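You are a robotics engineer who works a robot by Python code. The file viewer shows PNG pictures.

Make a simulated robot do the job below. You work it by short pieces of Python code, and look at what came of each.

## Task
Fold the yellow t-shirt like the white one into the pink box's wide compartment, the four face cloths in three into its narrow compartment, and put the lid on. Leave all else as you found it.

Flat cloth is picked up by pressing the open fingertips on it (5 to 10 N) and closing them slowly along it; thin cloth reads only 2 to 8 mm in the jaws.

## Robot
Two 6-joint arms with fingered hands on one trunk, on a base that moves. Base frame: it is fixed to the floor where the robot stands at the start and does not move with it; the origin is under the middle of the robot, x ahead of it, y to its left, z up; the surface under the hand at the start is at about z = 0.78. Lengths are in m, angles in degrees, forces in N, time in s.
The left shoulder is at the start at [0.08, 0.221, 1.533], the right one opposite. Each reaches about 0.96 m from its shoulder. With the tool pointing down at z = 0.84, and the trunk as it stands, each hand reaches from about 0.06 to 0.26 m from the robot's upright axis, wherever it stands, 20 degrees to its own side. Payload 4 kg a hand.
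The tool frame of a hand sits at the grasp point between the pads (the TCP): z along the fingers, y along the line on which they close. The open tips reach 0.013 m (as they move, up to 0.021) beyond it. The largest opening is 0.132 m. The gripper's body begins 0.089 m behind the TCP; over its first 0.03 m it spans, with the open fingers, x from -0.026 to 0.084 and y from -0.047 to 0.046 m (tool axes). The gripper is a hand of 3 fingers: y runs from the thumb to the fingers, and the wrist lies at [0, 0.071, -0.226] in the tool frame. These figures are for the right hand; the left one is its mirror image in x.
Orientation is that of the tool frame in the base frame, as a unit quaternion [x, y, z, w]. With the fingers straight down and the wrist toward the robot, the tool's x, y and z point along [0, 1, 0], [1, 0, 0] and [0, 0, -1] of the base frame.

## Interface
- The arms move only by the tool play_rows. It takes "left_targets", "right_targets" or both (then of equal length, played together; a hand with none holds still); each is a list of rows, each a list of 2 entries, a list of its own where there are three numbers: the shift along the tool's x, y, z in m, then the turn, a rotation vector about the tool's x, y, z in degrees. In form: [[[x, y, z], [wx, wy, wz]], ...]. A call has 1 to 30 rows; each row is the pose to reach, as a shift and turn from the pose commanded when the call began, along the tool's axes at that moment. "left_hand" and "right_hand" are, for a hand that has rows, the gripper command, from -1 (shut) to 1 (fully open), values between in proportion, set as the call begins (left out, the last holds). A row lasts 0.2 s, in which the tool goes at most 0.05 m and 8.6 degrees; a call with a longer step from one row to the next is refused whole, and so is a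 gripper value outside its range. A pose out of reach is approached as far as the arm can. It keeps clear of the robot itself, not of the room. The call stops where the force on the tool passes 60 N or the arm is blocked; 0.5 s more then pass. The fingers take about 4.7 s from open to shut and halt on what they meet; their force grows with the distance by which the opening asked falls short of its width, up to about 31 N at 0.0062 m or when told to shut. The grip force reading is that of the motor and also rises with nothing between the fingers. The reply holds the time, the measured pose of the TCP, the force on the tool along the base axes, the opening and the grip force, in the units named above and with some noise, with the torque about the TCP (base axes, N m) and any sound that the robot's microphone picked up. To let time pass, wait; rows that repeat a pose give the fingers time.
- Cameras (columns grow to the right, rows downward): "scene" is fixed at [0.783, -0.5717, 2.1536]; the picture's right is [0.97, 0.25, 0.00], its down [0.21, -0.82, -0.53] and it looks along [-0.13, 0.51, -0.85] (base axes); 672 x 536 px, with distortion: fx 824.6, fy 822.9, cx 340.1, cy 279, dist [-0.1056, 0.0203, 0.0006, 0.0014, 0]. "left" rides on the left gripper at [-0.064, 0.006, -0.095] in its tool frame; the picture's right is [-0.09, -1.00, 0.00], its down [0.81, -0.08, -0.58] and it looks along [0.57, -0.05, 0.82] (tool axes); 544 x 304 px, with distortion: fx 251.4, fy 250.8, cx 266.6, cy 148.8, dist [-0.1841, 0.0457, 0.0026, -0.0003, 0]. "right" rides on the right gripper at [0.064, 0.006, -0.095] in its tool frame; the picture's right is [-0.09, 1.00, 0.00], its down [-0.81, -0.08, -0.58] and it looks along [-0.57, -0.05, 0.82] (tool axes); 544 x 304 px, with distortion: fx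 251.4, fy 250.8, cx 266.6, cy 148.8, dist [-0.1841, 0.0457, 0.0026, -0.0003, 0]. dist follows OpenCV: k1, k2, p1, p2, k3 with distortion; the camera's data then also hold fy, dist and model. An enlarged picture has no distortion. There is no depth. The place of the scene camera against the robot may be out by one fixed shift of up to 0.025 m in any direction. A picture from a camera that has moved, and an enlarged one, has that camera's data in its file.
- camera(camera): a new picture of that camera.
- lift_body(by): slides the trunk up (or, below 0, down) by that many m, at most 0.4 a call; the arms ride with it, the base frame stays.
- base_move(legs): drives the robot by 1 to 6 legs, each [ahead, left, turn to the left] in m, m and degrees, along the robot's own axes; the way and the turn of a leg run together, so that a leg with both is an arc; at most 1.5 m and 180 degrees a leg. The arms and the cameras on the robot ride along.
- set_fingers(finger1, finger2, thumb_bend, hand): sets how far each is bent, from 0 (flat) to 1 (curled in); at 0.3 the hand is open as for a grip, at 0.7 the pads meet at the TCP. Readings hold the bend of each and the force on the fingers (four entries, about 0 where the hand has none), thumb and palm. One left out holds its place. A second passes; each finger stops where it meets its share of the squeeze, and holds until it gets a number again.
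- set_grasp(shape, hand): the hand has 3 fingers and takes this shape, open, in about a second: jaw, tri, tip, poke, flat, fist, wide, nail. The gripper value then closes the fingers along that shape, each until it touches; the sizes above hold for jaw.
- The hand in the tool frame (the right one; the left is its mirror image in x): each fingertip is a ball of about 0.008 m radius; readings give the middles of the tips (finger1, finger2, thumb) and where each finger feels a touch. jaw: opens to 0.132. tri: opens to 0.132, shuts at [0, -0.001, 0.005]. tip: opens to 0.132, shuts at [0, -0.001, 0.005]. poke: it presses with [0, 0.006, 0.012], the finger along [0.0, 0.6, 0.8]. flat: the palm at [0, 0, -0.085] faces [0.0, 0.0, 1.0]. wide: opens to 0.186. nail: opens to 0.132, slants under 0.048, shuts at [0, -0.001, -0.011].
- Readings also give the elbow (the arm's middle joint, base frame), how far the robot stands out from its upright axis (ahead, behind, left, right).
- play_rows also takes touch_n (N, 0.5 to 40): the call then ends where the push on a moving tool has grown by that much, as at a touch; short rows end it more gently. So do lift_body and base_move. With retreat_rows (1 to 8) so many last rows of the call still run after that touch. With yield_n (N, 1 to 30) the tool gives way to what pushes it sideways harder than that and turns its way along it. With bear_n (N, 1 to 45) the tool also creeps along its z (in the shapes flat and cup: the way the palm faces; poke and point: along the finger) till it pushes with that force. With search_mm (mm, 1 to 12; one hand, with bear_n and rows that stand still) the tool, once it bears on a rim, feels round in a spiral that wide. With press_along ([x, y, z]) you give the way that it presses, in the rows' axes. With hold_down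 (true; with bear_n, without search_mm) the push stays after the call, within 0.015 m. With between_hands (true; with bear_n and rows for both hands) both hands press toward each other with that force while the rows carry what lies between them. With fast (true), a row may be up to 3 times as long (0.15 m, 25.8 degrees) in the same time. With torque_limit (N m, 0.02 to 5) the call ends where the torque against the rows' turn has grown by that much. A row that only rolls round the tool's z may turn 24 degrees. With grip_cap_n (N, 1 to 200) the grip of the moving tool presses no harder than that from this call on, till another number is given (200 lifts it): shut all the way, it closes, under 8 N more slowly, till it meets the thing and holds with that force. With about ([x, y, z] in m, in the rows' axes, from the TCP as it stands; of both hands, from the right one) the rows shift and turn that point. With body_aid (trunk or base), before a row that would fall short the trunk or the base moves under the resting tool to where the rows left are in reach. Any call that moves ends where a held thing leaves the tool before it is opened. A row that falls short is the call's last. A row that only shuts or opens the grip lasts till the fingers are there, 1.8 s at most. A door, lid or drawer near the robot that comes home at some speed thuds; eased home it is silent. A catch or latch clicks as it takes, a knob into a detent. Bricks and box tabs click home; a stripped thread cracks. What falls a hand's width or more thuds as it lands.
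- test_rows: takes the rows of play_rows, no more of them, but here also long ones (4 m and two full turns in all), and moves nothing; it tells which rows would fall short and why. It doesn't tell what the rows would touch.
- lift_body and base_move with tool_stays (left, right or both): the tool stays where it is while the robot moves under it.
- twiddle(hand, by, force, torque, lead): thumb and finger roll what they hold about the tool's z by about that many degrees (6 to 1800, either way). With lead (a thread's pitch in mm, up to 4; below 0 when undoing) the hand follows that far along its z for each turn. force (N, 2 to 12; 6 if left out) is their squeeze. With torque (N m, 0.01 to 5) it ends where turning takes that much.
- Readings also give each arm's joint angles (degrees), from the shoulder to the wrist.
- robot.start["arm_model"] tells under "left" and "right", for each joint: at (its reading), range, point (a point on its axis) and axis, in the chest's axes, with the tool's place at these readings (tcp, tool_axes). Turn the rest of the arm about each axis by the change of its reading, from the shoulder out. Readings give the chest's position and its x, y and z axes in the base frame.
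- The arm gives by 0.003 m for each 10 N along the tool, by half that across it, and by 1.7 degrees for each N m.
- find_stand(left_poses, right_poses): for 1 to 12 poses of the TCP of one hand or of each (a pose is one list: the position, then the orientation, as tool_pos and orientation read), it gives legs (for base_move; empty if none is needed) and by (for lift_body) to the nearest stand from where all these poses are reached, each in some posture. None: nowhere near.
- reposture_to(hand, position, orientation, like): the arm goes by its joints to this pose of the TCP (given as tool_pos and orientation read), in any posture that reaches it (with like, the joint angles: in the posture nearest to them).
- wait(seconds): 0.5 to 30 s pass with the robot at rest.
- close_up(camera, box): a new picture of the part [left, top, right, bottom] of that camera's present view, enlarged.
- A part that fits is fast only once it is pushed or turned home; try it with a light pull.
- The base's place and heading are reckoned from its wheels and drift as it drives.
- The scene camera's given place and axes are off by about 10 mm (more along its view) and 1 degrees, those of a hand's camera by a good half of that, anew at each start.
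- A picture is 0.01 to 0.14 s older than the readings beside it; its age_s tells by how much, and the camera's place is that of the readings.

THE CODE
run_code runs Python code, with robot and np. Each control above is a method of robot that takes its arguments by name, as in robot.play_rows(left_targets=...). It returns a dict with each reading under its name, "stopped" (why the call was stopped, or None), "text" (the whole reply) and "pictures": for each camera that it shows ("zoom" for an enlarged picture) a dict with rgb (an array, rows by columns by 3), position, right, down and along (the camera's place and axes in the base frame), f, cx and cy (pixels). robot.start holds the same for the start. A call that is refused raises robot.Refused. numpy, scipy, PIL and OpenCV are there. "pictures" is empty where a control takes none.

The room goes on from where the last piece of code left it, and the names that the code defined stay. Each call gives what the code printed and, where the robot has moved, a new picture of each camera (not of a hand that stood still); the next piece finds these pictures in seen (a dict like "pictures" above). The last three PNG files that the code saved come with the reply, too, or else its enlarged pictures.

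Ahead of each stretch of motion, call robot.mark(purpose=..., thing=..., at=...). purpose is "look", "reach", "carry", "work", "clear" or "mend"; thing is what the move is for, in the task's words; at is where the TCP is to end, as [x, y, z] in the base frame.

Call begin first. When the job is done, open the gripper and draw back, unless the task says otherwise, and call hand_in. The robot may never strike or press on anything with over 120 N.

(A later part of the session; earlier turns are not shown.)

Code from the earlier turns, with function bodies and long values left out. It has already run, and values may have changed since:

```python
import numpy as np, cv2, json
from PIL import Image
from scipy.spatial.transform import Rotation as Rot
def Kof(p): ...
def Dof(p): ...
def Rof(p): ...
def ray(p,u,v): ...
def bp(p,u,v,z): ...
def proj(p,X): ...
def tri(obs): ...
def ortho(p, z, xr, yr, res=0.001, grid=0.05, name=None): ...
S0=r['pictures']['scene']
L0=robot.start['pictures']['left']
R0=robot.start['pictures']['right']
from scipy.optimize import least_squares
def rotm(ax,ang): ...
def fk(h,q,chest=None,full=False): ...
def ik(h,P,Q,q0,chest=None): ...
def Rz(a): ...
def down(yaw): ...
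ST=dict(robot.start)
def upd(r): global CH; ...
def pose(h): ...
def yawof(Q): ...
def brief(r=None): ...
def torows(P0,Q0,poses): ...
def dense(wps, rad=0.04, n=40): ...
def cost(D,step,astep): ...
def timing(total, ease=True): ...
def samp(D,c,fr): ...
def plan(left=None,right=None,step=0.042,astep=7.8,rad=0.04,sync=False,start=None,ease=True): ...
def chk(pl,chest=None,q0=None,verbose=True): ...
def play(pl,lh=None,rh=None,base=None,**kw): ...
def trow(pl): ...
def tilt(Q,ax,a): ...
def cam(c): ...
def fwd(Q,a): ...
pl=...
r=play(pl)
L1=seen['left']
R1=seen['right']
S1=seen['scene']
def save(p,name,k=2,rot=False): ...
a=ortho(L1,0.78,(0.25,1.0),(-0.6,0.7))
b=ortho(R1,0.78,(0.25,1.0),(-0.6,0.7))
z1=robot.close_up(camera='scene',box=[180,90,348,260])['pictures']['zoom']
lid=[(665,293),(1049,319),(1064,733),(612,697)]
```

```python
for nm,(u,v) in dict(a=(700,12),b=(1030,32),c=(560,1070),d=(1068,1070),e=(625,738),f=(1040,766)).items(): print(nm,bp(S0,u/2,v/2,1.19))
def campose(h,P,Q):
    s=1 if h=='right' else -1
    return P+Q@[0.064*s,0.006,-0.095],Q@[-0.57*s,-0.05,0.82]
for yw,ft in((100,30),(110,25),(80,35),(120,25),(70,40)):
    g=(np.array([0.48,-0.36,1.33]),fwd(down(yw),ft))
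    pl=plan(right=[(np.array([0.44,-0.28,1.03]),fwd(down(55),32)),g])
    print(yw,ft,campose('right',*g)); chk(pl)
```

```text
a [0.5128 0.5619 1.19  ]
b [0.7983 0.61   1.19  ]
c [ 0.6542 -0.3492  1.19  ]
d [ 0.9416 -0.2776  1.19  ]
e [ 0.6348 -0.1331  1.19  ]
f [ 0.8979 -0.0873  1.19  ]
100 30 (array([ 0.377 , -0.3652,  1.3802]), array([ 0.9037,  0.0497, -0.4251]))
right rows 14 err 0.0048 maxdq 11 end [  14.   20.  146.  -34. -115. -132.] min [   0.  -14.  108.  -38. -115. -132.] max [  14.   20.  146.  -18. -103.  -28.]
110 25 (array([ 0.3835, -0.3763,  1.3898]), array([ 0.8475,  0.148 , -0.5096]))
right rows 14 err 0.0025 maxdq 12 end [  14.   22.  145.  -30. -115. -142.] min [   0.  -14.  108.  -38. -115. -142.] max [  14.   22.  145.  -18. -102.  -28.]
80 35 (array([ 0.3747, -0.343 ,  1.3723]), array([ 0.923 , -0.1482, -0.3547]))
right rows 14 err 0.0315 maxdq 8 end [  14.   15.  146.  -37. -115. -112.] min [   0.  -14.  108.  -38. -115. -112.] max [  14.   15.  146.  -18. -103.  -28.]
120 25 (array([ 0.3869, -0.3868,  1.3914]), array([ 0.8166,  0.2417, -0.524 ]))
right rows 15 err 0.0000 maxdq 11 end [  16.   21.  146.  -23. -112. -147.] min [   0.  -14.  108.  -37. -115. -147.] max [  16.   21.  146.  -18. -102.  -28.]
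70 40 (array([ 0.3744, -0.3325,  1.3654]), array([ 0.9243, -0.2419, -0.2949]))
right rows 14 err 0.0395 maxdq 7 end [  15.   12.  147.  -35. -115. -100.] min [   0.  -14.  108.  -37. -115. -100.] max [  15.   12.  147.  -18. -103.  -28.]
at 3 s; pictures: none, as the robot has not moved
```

```python
for P,yw,ft in(([0.56,-0.42,1.33],110,22),([0.57,-0.45,1.33],105,22),([0.57,-0.45,1.33],100,25),([0.57,-0.45,1.35],115,15)):
    g=(np.array(P),fwd(down(yw),ft))
    pl=plan(right=[(np.array([0.44,-0.28,1.02]),fwd(down(55),34)),(np.array([0.51,-0.39,1.24]),fwd(down(95),32)),g])
    print(yw,ft,campose('right',*g)); chk(pl)
```

```text
110 22 (array([ 0.4667, -0.4363,  1.3948]), array([ 0.8197,  0.148 , -0.5532]))
right rows 15 err 0.0000 maxdq 11 end [  20.   31.  126.  -25. -108. -141.] min [   0.  -15.  108.  -35. -114. -141.] max [ 20.  31. 136. -18. -98. -28.]
105 22 (array([ 0.4757, -0.4608,  1.3943]), array([ 0.8297,  0.0992, -0.5492]))
right rows 16 err 0.0000 maxdq 11 end [  22.   33.  121.  -25. -108. -138.] min [   0.  -16.  108.  -35. -114. -138.] max [ 22.  33. 136. -18. -98. -28.]
100 25 (array([ 0.4718, -0.4552,  1.389 ]), array([ 0.8632,  0.0497, -0.5023]))
right rows 16 err 0.0000 maxdq 11 end [  23.   32.  122.  -26. -108. -132.] min [   0.  -16.  108.  -35. -114. -132.] max [ 23.  32. 136. -18. -98. -28.]
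115 15 (array([ 0.4869, -0.4716,  1.4261]), array([ 0.7316,  0.1956, -0.6529]))
right rows 16 err 0.0000 maxdq 11 end [  22.   38.  118.  -23. -111. -149.] min [   0.  -15.  108.  -35. -114. -149.] max [ 22.  38. 136. -18. -98. -28.]
at 3 s; pictures: none, as the robot has not moved
```

```python
g=(np.array([0.57,-0.45,1.35]),fwd(down(105),18))
pl=plan(right=[(np.array([0.44,-0.28,1.02]),fwd(down(55),34)),(np.array([0.51,-0.39,1.24]),fwd(down(95),32)),g])
chk(pl)
t=robot.test_rows(right_targets=torows(*pose('right'),pl['right']))['text']; print(t)
if t.startswith('every row'):
    robot.mark(purpose='look',thing='white t-shirt',at=g[0].tolist())
    r=play(pl); brief(r)
```

```text
right rows 16 err 0.0000 maxdq 11 end [  22.   38.  118.  -28. -112. -141.] min [   0.  -15.  108.  -35. -114. -141.] max [ 22.  38. 136. -18. -98. -28.]
every row is in reach
right fingertips at the last pose, as now bent (base frame): [[0.542, -0.382, 1.336], [0.564, -0.376, 1.344], [0.589, -0.523, 1.353]]
t 6.9 stopped None
  left [0.4073, 0.169, 0.9581] yaw -75.8 z [ 0.15 -0.02 -0.99] F [-0.1, 0.1, 0.2] w 0.1319 gf 0.1 q [-20.4, -8.0, 0.0, 109.2, -37.1, -113.4, -63.7]
  right [0.5699, -0.4508, 1.3502] yaw 104.5 z [ 0.31  0.   -0.95] F [1.0, 0.0, 0.9] w 0.1319 gf 0.1 q [22.1, 38.0, 0.0, 118.8, -27.3, -112.6, -141.5]
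at 7 s; pictures: scene, right
```

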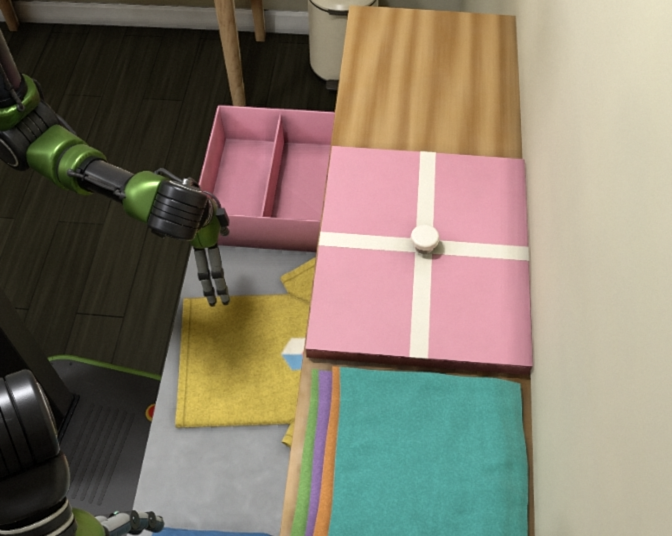

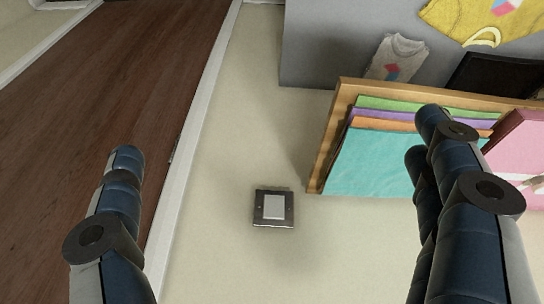

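```python
R2=seen['right']; S2=seen['scene']
zw=robot.close_up(camera='right',box=[345,20,455,95])['pictures']['zoom']; save(zw,'z1.png',2,rot=True)
zc=robot.close_up(camera='right',box=[290,65,544,215])['pictures']['zoom']; save(zc,'z2.png',2,rot=True)
ortho(R2,0.79,(0.55,1.05),(-0.45,0.25),res=0.0006,name='o.png')
```

```text
at 7 s; pictures: z1.png, z2.png, o.png
```

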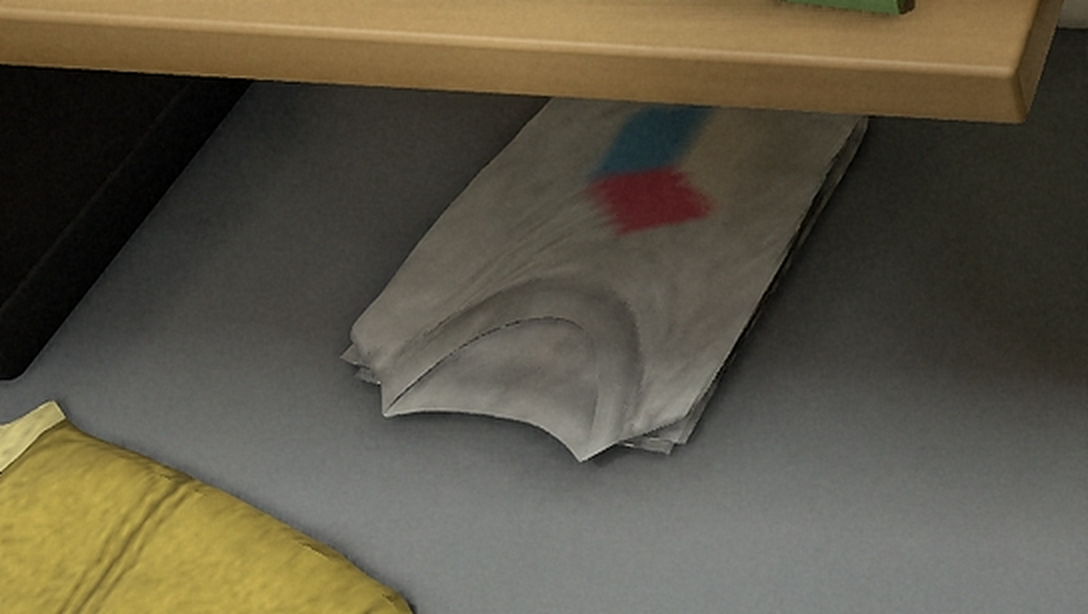

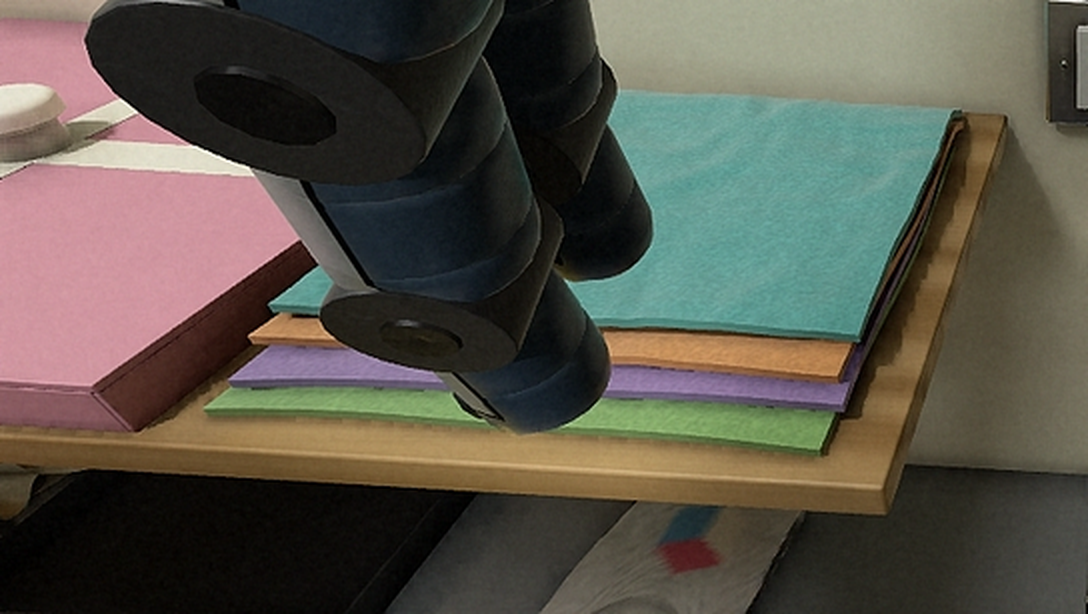

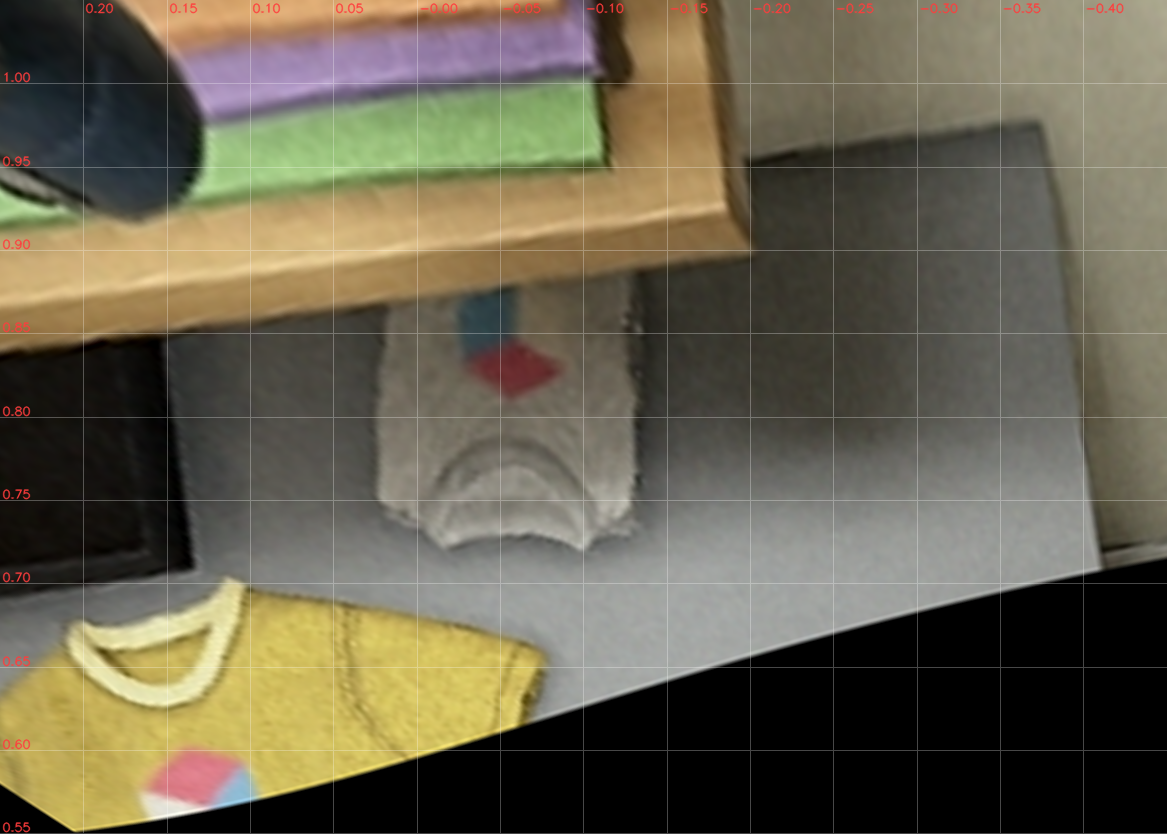

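```python
def mosaic(c,box,nx,ny):
    l,t,rr,b=box; out=[]
    for j in range(ny):
        for i in range(nx):
            out.append(robot.close_up(camera=c,box=[l+(rr-l)*i/nx,t+(b-t)*j/ny,l+(rr-l)*(i+1)/nx,t+(b-t)*(j+1)/ny])['pictures']['zoom'])
    return out
def unrot(p,u,v,k=2):
    H,W=p['rgb'].shape[:2]; return p,W-1-(u/k-.25),H-1-(v/k-.25)
zs=robot.close_up(camera='scene',box=[280,330,380,410])['pictures']['zoom']; save(zs,'z1.png',1.5)
zs2=robot.close_up(camera='scene',box=[470,330,570,410])['pictures']['zoom']; save(zs2,'z2.png',1.5)
zk=robot.close_up(camera='scene',box=[385,205,465,269])['pictures']['zoom']; save(zk,'z3.png',1)
print('green corner',tri([(S0,625/2,738/2),unrot(zc,205,409)]))
print('teal corner',tri([(S0,680/2,736/2),unrot(zc,270,305)]))
print('lid corner',tri([(S0,612/2,697/2),unrot(zc,93,388)]))
print('lid low corner',tri([(S0,613/2,715/2),unrot(zc,135,430)]))
print('knob',tri([(S0,849/2,474/2),unrot(zc,5,100)]))
```

```text
green corner (array([ 0.6302, -0.1289,  1.1906]), [0.00602881902458438, 0.006028819024584418])
teal corner (array([ 0.6659, -0.1258,  1.2072]), [0.006596236193790665, 0.006596236193790777])
lid corner (array([ 0.6182, -0.1124,  1.2088]), [0.004572621916080576, 0.004572621916080448])
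lid low corner (array([ 0.6183, -0.1149,  1.1897]), [0.0055800927670173, 0.005580092767017253])
knob (array([0.7355, 0.0789, 1.2305]), [0.0014368893472637217, 0.0014368893472635064])
at 7 s; pictures: z1.png, z2.png, z3.png
```

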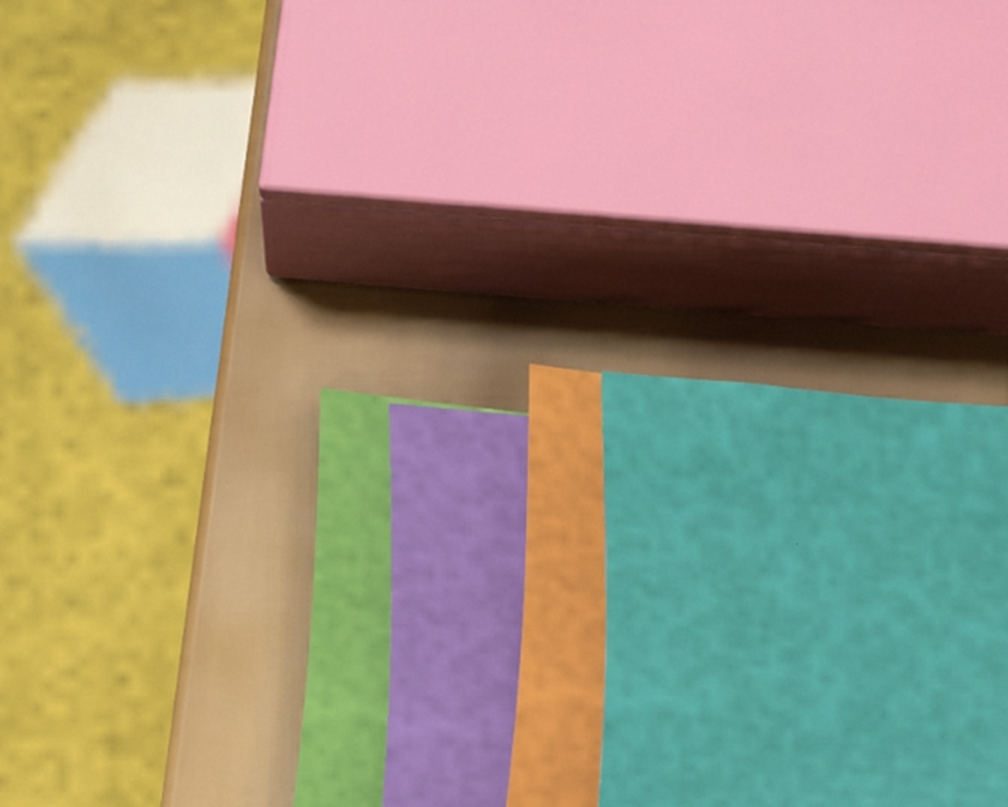

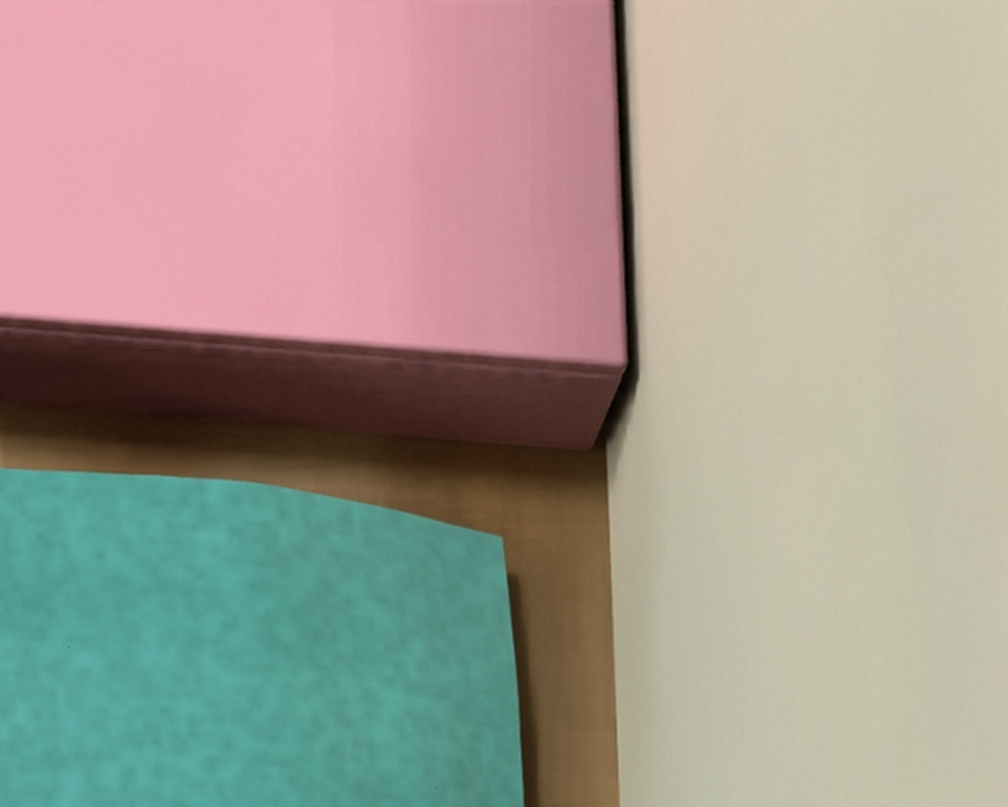

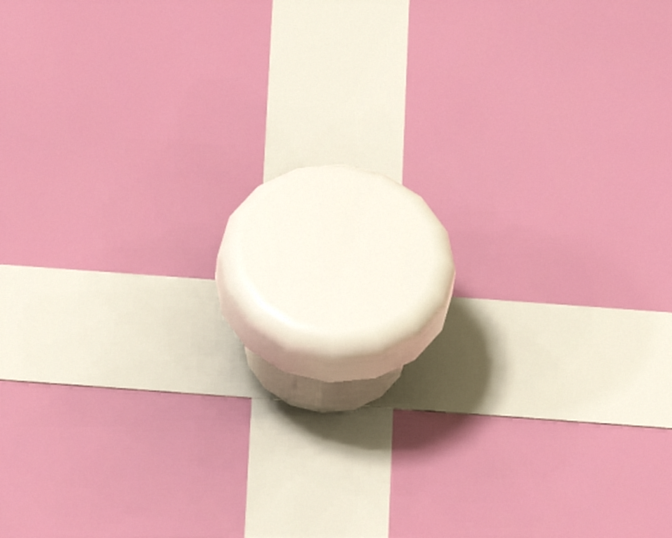

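```python
def zoom(c,box,name=None,k=1,rot=False):
    p=robot.close_up(camera=c,box=box)['pictures']['zoom']; p['cam']=c
    if c!='scene': p['tool']=pose(c)
    if name: save(p,name,k,rot)
    return p
upd(r)
za=zoom('scene',[160,235,330,371],'z1.png',2)
zb=zoom('scene',[160,335,330,471],'z2.png',2)
zl=zoom('left',[60,70,360,238],'z3.png',2.5)
```

```text
at 7 s; pictures: z1.png, z2.png, z3.png
```

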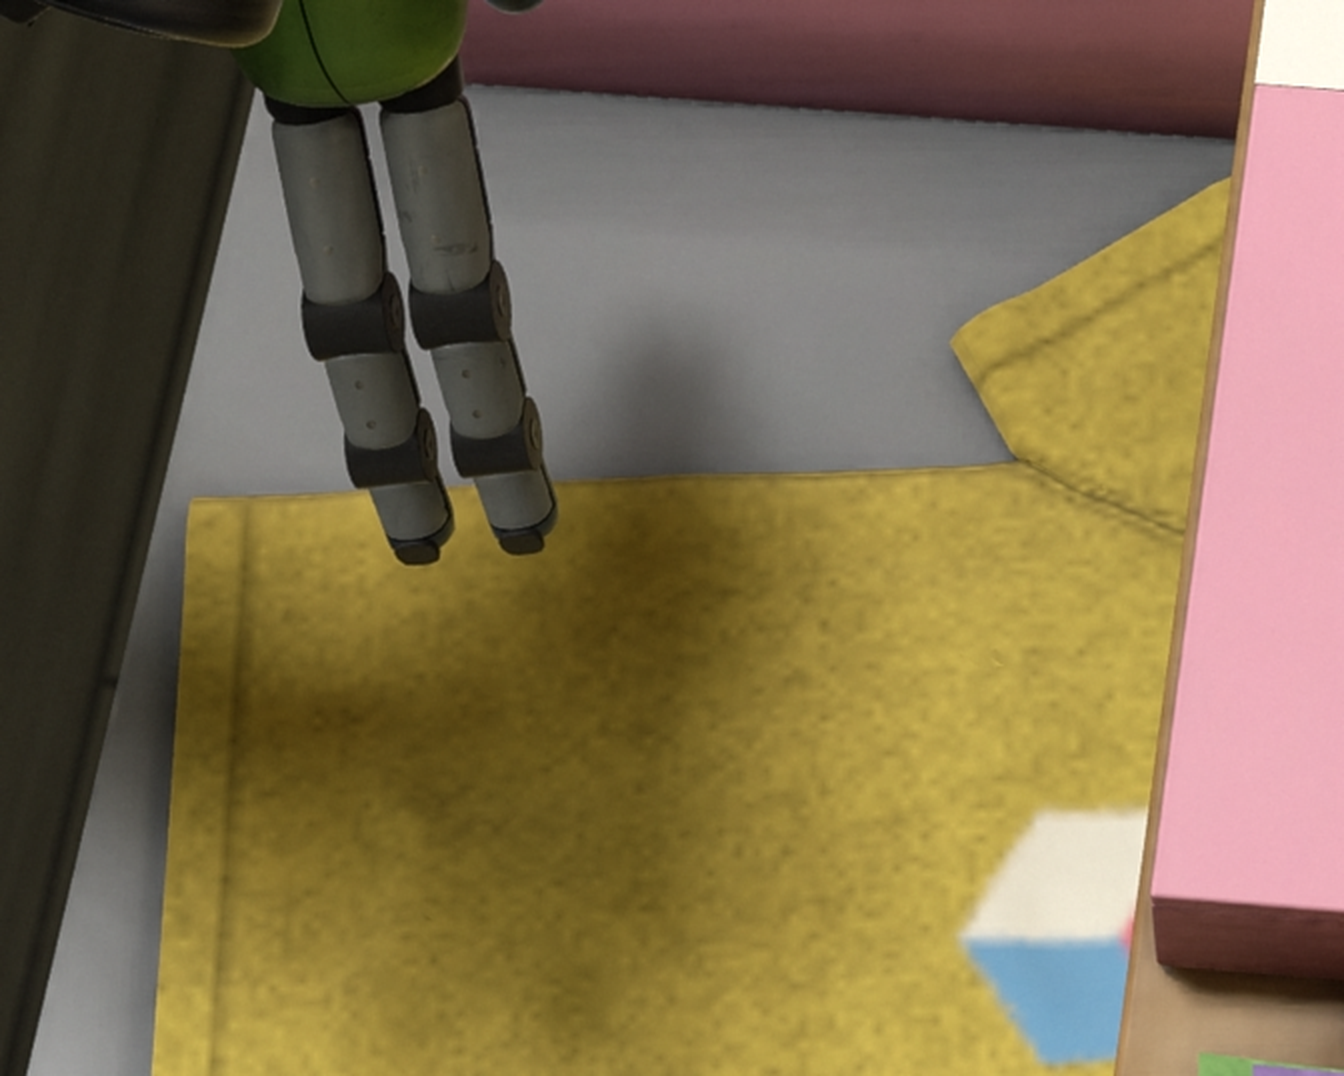

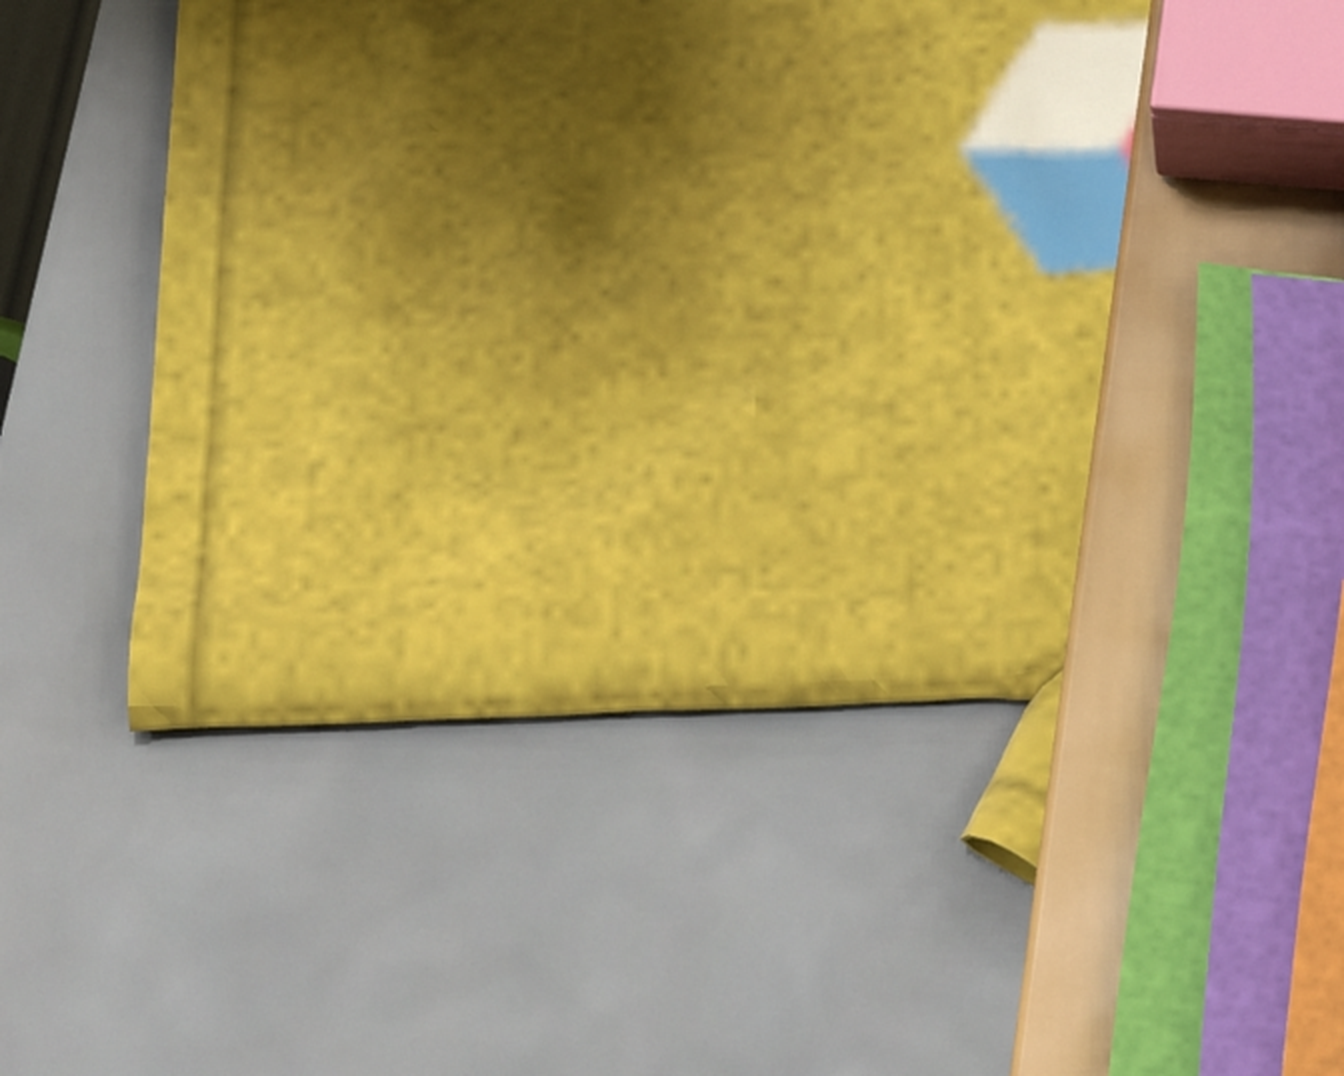

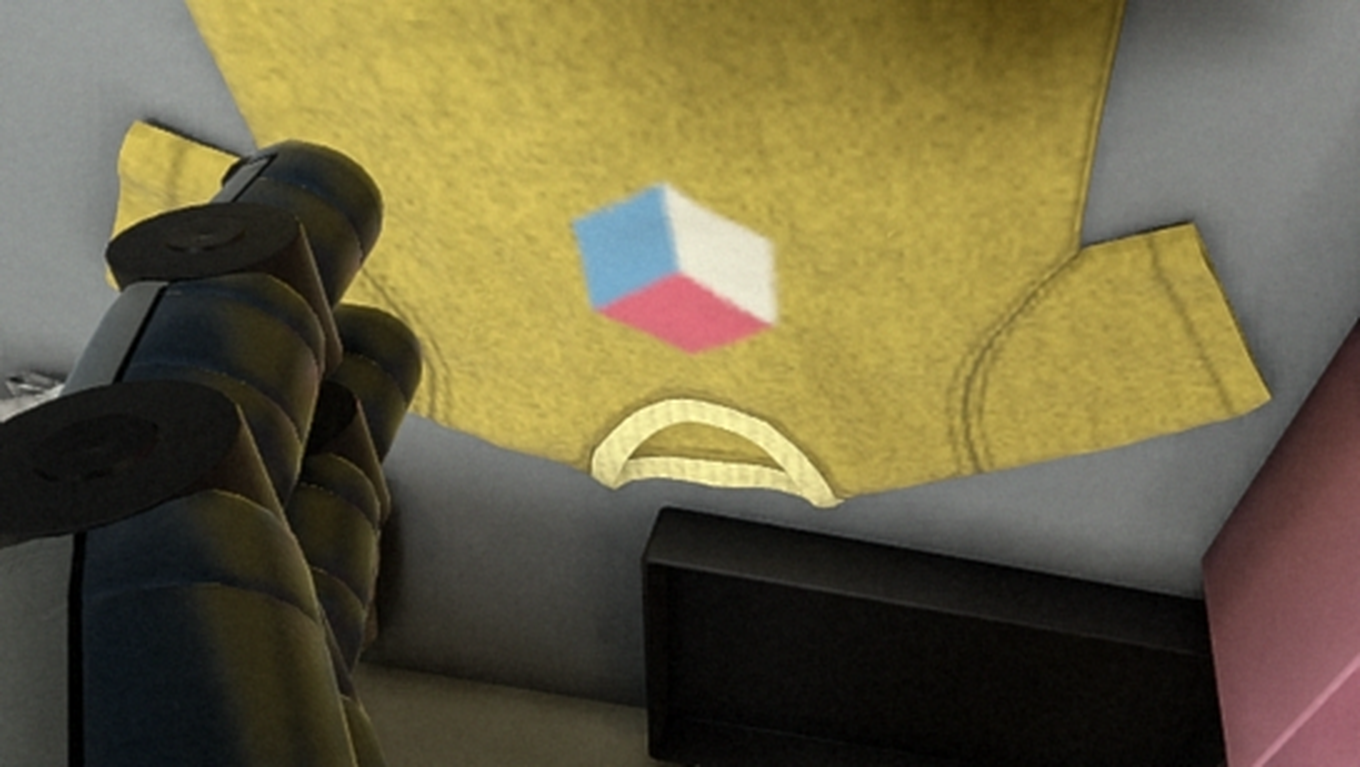

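```python
zr=zoom('right',[400,0,544,80],'z1.png',2.5)
zr2=zoom('right',[80,80,480,304],'z2.png',2.5)
zl2=zoom('left',[300,0,544,290],'z3.png',3)
print(zr['rgb'].shape,zr2['rgb'].shape,zl2['rgb'].shape,zl['rgb'].shape,za['rgb'].shape)
```

```text
(307, 544, 3) (307, 544, 3) (307, 544, 3) (307, 544, 3) (538, 672, 3)
at 7 s; pictures: z1.png, z2.png, z3.png
```

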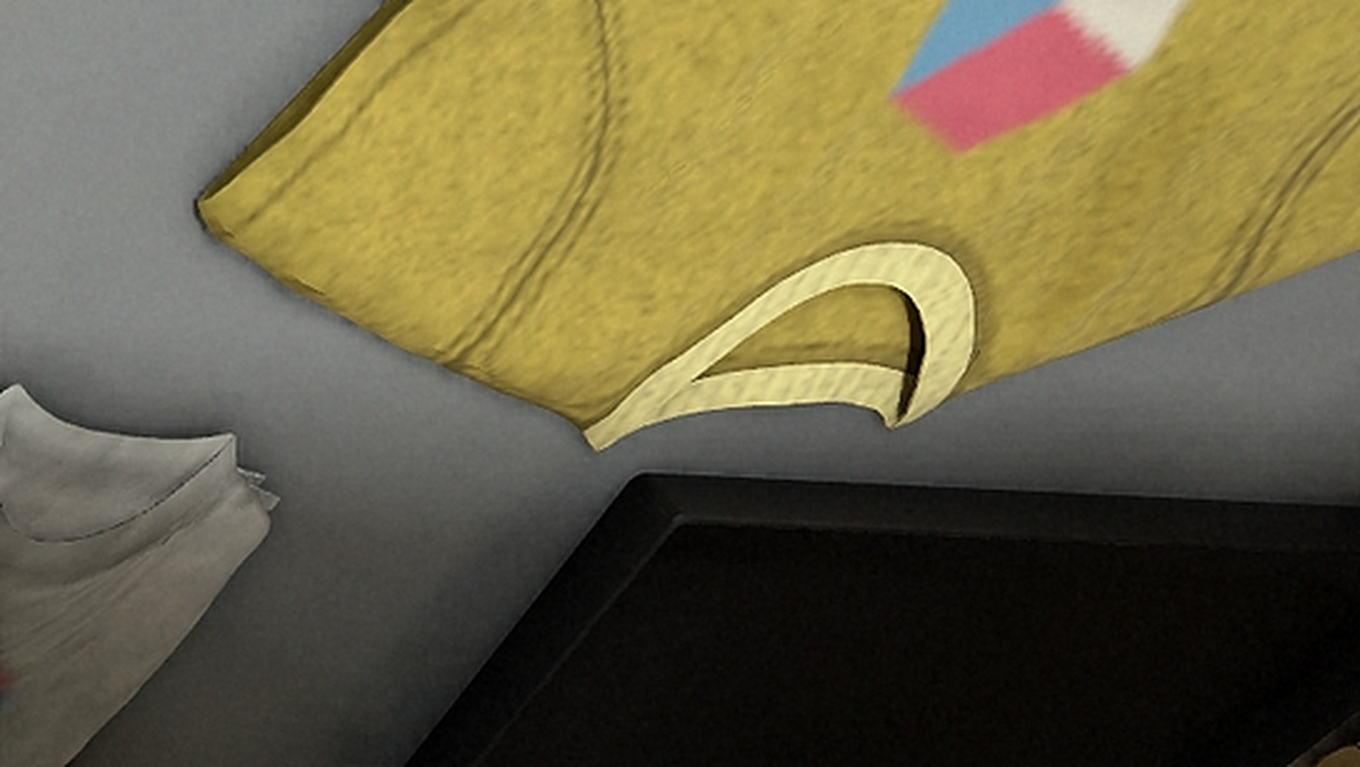

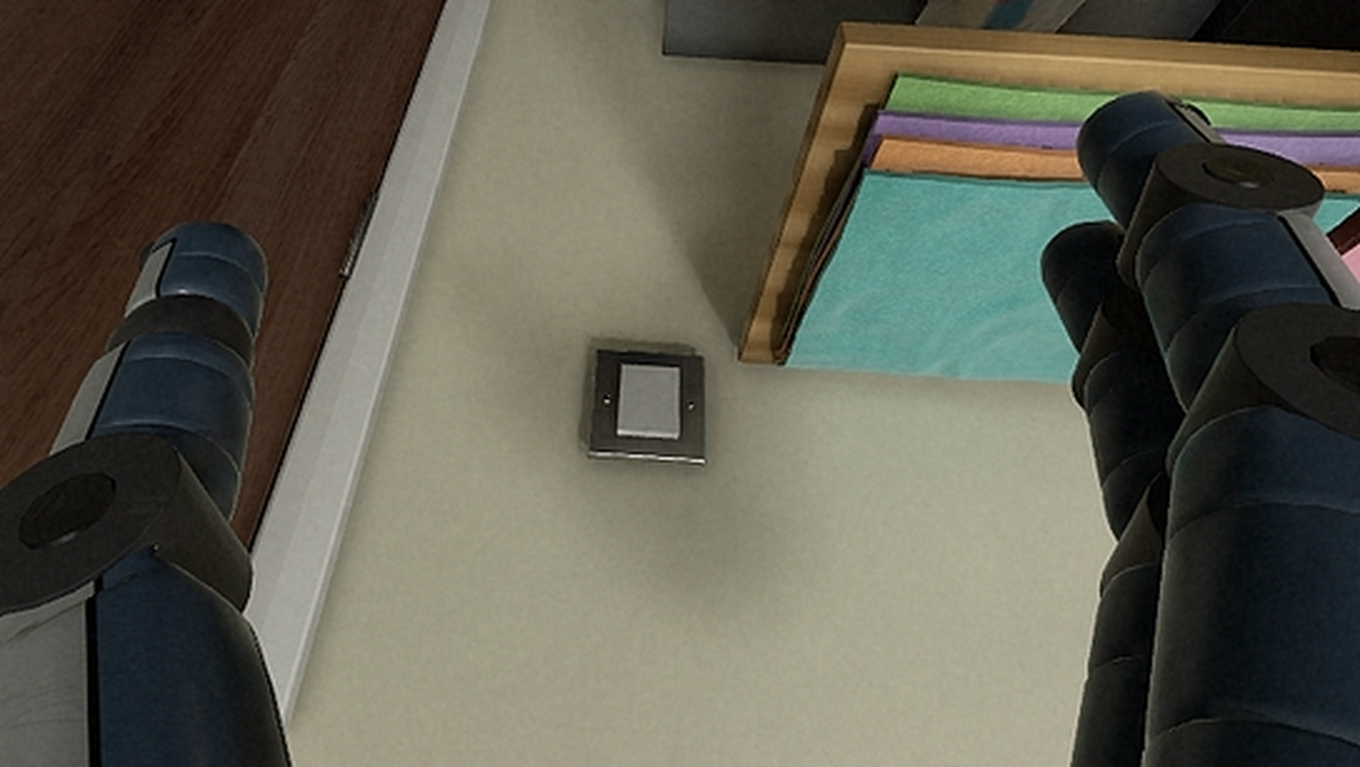

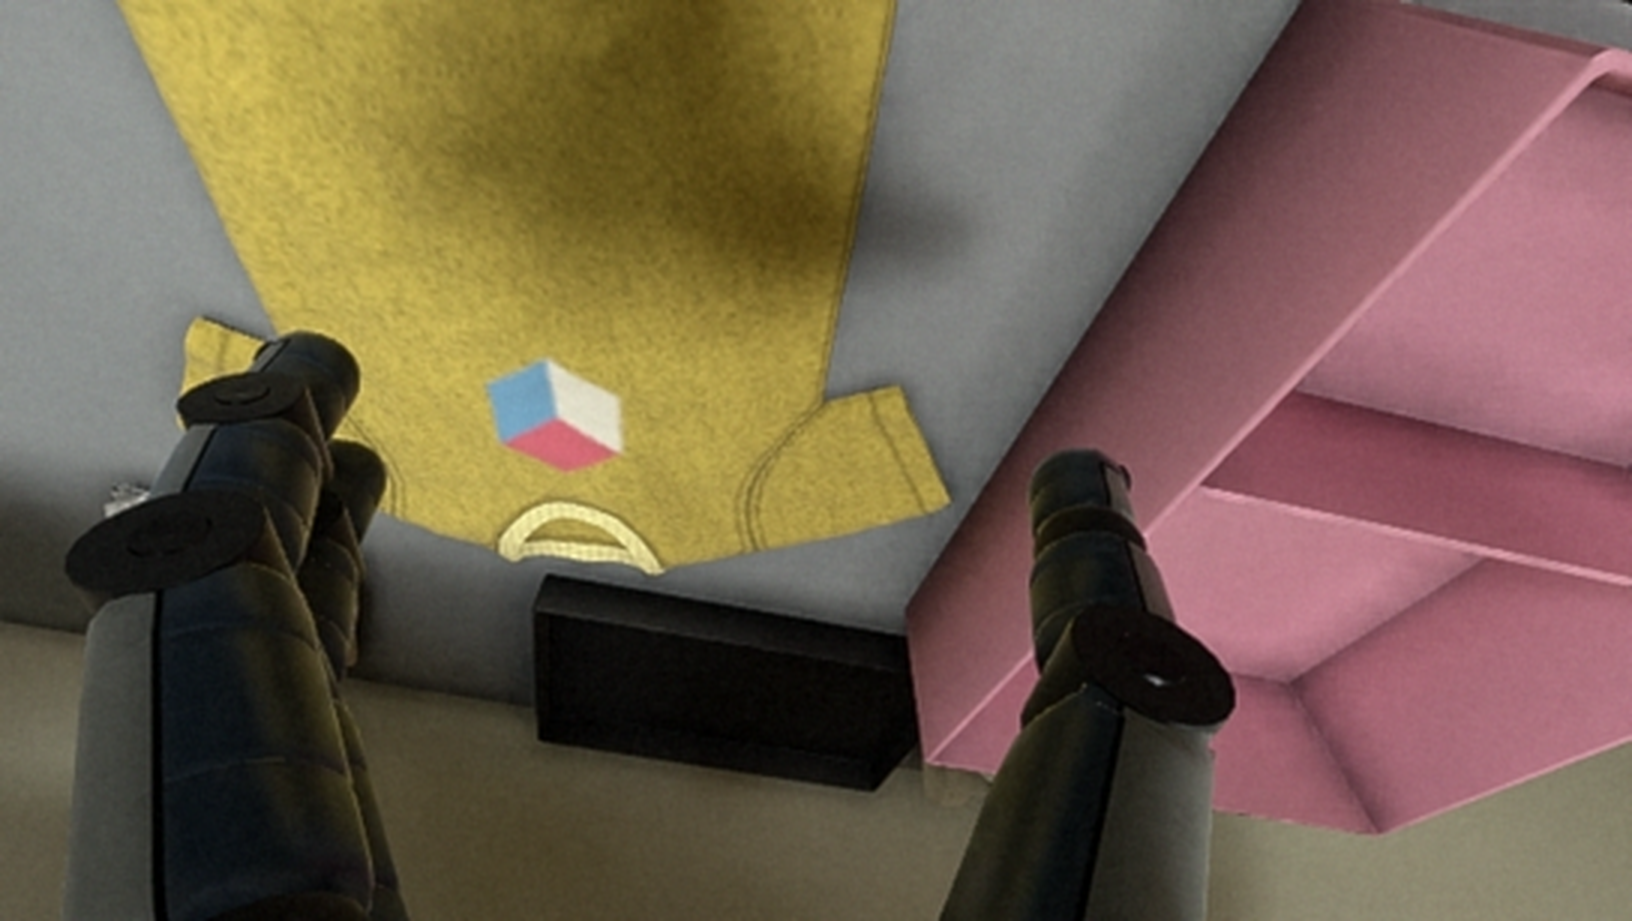

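```python
def tag(p,c): p['cam']=c; return p
for p in(S0,S1,S2,z1,zs,zs2,zk): tag(p,'scene')
for p in(L0,L1): tag(p,'left')
for p in(R0,R1,R2,zw,zc): tag(p,'right')
CAL={c:np.zeros(6) for c in('scene','left','right')}
def fix(p,cal=None,c=None):
    x=(cal or CAL)[c or p['cam']]; R=Rof(p); q=dict(p)
    R2_=Rot.from_rotvec(x[3:]).as_matrix()@R
    q['position']=np.array(p['position'])+R.T@x[:3]; q['right'],q['down'],q['along']=R2_
    return q
def o(p,u,v,k): return (p,(u+.5)/k-.5,(v+.5)/k-.5,k)
def orot(p,u,v,k):
    H,W=p['rgb'].shape[:2]; return (p,W-1-((u+.5)/k-.5),H-1-((v+.5)/k-.5),k)
OB=dict(
 hemL=[o(za,189,498,2),o(L0,380,75,1)],
 armL=[o(za,1016,460,2),o(zl,1080,247,2.5)],
 slL=[o(za,950,343,2),o(zl,1194,224,2.5)],
 pb=[o(za,960,939,2),o(zl,665,183,2.5)],
 pBL=[o(za,1038,812,2),o(zl,774,241,2.5)],
 pBR=[o(zb,1046,274,2),o(zl,571,222,2.5)],
 pc=[o(za,1120,936,2),o(zl,680,272,2.5),o(zr,1060,3,2.5)],
 slR=[o(zb,963,838,2),o(zl,138,121,2.5)],
 pt=[o(zl,692,353,2.5),o(zr,960,153,2.5)],
 pTR=[o(zl,596,311,2.5),o(zr,893,98,2.5)],
 pTL=[o(zl,777,325,2.5),o(zr,1130,71,2.5)],
 cR=[o(zl,613,488,2.5),o(zr,598,450,2.5)],
 cL=[o(zl,833,506,2.5),o(zr,892,429,2.5)],
 tray=[o(zl,665,508,2.5),o(zr,640,475,2.5)],
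 green=[o(zs,320,389,1.5),orot(zc,205,409,2)],
 orange=[o(zs,529,365,1.5),orot(zc,249,338,2)],
 teal=[o(zs,602,373,1.5),orot(zc,270,305,2)],
 lidc=[o(zs,260,187,1.5),orot(zc,93,388,2)],
 lidlow=[o(zs,268,277,1.5),orot(zc,135,430,2)],
 div=[o(z1,332,401,1),o(zl2,1203,487,3)],
)
def tipw(h,i):
    P,Q=pose(h); return P+Q@np.array(ST[h+'_fingertips'][i])
KN=[(tipw('left',0),o(za,415,533,2)),(tipw('left',1),o(za,519,523,2)),
    (tipw('right',2),o(zr2,207,277,2.5)),(tipw('right',0),o(zr2,1137,147,2.5)),(tipw('right',1),o(zr2,1090,270,2.5)),
    (tipw('left',2),o(zl2,1078,495,3)),(tipw('left',0),o(zl2,312,378,3)),(tipw('left',1),o(zl2,348,478,3))]
ZP={'tray':0.78}
def ba(verbose=True):
    names=list(OB); X0=np.array([tri([(p,u,v) for p,u,v,k in OB[n]])[0] for n in names])
    def res(x):
        cal={c:x[6*i:6*i+6] for i,c in enumerate(('scene','left','right'))}; X=x[18:].reshape(-1,3); out=[]
        out+=list(cal['scene']/[.015,.015,.02,.017,.017,.017])
        for c in('left','right'): out+=list(cal[c]/[.004,.004,.005,.01,.01,.01])
        for n,P in zip(names,X):
            for p,u,v,k in OB[n]:
                q=fix(p,cal); d=np.linalg.norm(P-q['position']); e=(proj(q,P)[0]-[u,v])/p['f']*d
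                out+=list(e/0.001)
            if n in ZP: out.append((P[2]-ZP[n])/0.004)
        for P,(p,u,v,k) in KN:
            q=fix(p,cal); d=np.linalg.norm(P-q['position']); out+=list((proj(q,P)[0]-[u,v])/p['f']*d/0.0012)
        return np.array(out)
    s=least_squares(res,np.r_[np.zeros(18),X0.ravel()],loss='soft_l1',x_scale=0.01)
    for i,c in enumerate(('scene','left','right')): CAL[c]=s.x[6*i:6*i+6]; print(c,CAL[c][:3],np.degrees(CAL[c][3:]))
    PT=dict(zip(names,s.x[18:].reshape(-1,3)))
    if verbose:
        for n in names: print(n,PT[n])
        print(np.round(s.fun,1))
    return PT
PT=ba()
```

```text
scene [ 0.0266 -0.0188 -0.0063] [-0.404  -0.0295 -1.0433]
left [ 0.0063 -0.0016 -0.0117] [ 0.4394 -0.4615  0.0841]
right [-0.0033 -0.0054  0.0021] [-0.1725  0.0322  0.4543]
hemL [0.3016 0.1808 0.7851]
armL [0.4996 0.2389 0.7833]
slL [0.4749 0.2671 0.7866]
pb [0.5232 0.1041 0.789 ]
pBL [0.5324 0.1417 0.7887]
pBR [0.5515 0.0766 0.7887]
pc [0.5597 0.114  0.787 ]
slR [ 0.5695 -0.0621  0.7842]
pt [0.5965 0.1244 0.7884]
pTR [0.5874 0.0887 0.7906]
pTL [0.5699 0.1508 0.7874]
cR [0.6976 0.1037 0.7838]
cL [0.6737 0.1976 0.7795]
tray [0.7033 0.1271 0.7824]
green [ 0.6441 -0.0806  1.1508]
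orange [ 0.6723 -0.0759  1.1625]
teal [ 0.6834 -0.0793  1.1718]
lidc [ 0.6317 -0.0622  1.1707]
lidlow [ 0.6315 -0.0636  1.1483]
div [0.4223 0.3476 0.8727]
[ 1.8 -1.3 -0.3 -0.4 -0.  -1.1  1.6 -0.4 -2.3  0.8 -0.8  0.1 -0.8 -1.3
  0.4 -0.3  0.1  0.8  0.2  0.3  0.3  0.3 -0.2  0.6  0.4  0.4 -0.1  0.2
  0.2  0.2  0.1 -0.1 -0.1 -0.1  0.1 -0.2 -0.1 -0.2 -0.2  0.2  0.1  0.2
 -0.3  0.2  0.1 -0.1  0.1  0.2  0.1 -0.  -0.  -0.1  0.1  0.6 -0.1 -0.3
  0.1  0.7 -0.1 -0.4 -0.1 -0.2  0.1  0.1  0.   0.2 -0.  -0.1 -0.1 -0.2
  0.1  0.1 -0.  -0.5  0.1  0.2  0.6  0.3  0.4  0.2 -0.   0.   0.   0.
 -0.   0.   0.1  0.  -0.   0.2  0.3  0.1 -0.  -0.5 -0.7 -0.3  0.  -0.1
 -0.7 -0.4 -0.2 -0.1 -0.3  0.5 -0.6  0.1 -0.1 -0.3 -0.1  0.1  0.1  0.3
 -0.6 -0.  -1.1 -0.6  0.5]
at 7 s; pictures: none, as the robot has not moved
```

```python
def B(p,u,v,z,k=1): return bp(fix(p),(u+.5)/k-.5,(v+.5)/k-.5,z)
def Br(p,u,v,z,k=1):
    H,W=p['rgb'].shape[:2]; return bp(fix(p),W-1-((u+.5)/k-.5),H-1-((v+.5)/k-.5),z)
print('hemR',B(zb,129,722,0.785,2),'armR',B(zb,1028,697,0.785,2))
print('slLtop',B(zl,1269,399,0.785,2.5),'slRtop',B(zr,198,215,0.785,2.5),'shR',B(zr,450,365,0.785,2.5),'shL',B(zl,975,472,0.785,2.5))
print('table edge',B(za,253,90,0.78,2),B(za,28,1074,0.78,2),B(S0,130,535,0.78),B(R1,403,492,0.78,2.5))
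print('box bottom',B(L0,332,233,0.78),B(zl,1203,560,0.78,2.5))
for z in(0.87,0.875,0.88):
    print('rim',z,B(zl2,1600,50,z,3),B(zl2,926,765,z,3),B(zl2,1385,833,z,3),B(z1,192,52,z),B(z1,389,76,z),B(z1,332,401,z))
print('floor',B(z1,215,156,0.783),B(z1,401,168,0.783),B(zl2,1293,683,0.783,3))
print('shelf',B(S0,700,12,1.148,2),B(S0,1030,32,1.148,2),B(S0,560,1070,1.148,2),Br(zc,886,485,1.148,2),Br(zc,1005,115,1.148,2))
print('lid',[B(S0,u,v,1.171,2) for u,v in lid])
print('teal',Br(zc,270,305,1.171,2),Br(zc,860,335,1.171,2),Br(zc,960,110,1.171,2),B(zs2,502,537,1.171,1.5))
print('white',[Br(zw,u,v,0.795,2) for u,v in((352,330),(385,415),(582,461),(690,425),(865,118),(550,98))])
print('white far',[B(R1,u,v,0.79,2.5) for u,v in((1160,35),(1280,105))])
a=ortho(fix(S2),0.785,(0.2,1.0),(-0.55,0.7)); b=ortho(fix(L1),0.785,(0.2,1.0),(-0.55,0.7)); c=ortho(fix(R1),0.785,(0.2,1.0),(-0.55,0.7))
a[:480,:850]=b[:480,:850]; a[:,880:]=c[:,880:]; Image.fromarray(a).save('o.png')
```

```text
hemR [ 0.3753 -0.0792  0.785 ] armR [ 0.575  -0.0264  0.785 ]
slLtop [0.5349 0.3316 0.785 ] slRtop [ 0.6558 -0.0838  0.785 ] shR [0.6816 0.0304 0.785 ] shL [0.6197 0.2456 0.785 ]
table edge [0.2747 0.3055 0.78  ] [0.3148 0.0233 0.78  ] [ 0.3625 -0.2832  0.78  ] [ 0.3826 -0.4595  0.78  ]
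box bottom [0.2912 0.3169 0.78  ] [0.64   0.3636 0.78  ]
rim 0.87 [0.2907 0.3257 0.87  ] [0.6711 0.3839 0.87  ] [0.6187 0.6925 0.87  ] [0.2436 0.6147 0.87  ] [0.3824 0.6233 0.87  ] [0.4218 0.3485 0.87  ]
rim 0.875 [0.2916 0.3208 0.875 ] [0.6614 0.3774 0.875 ] [0.6105 0.6775 0.875 ] [0.2457 0.6102 0.875 ] [0.384  0.6188 0.875 ] [0.4233 0.345  0.875 ]
rim 0.88 [0.2925 0.316  0.88  ] [0.6517 0.371  0.88  ] [0.6022 0.6624 0.88  ] [0.2479 0.6057 0.88  ] [0.3856 0.6142 0.88  ] [0.4248 0.3416 0.88  ]
floor [0.2534 0.5995 0.783 ] [0.3863 0.6183 0.783 ] [0.5978 0.6517 0.783 ]
shelf [0.5246 0.6679 1.148 ] [0.8304 0.7107 1.148 ] [ 0.6614 -0.3095  1.148 ] [ 0.6672 -0.3513  1.148 ] [ 0.9736 -0.3062  1.148 ]
lid [array([0.581 , 0.2992, 1.171 ]), array([0.8834, 0.3417, 1.171 ]), array([ 0.9346, -0.0198,  1.171 ]), array([ 0.6316, -0.0617,  1.171 ])]
teal [ 0.6841 -0.078   1.171 ] [ 0.7218 -0.3196  1.171 ] [ 0.9298 -0.2913  1.171 ] [ 0.9223 -0.0488  1.171 ]
white [array([0.7407, 0.0061, 0.795 ]), array([ 0.713 , -0.0303,  0.795 ]), array([ 0.7116, -0.1128,  0.795 ]), array([ 0.7318, -0.1441,  0.795 ]), array([ 0.8753, -0.1421,  0.795 ]), array([0.856 , 0.0006, 0.795 ])]
white far [array([ 0.7228, -0.1426,  0.79  ]), array([ 0.8865, -0.1388,  0.79  ])]
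at 7 s; pictures: o.png
```

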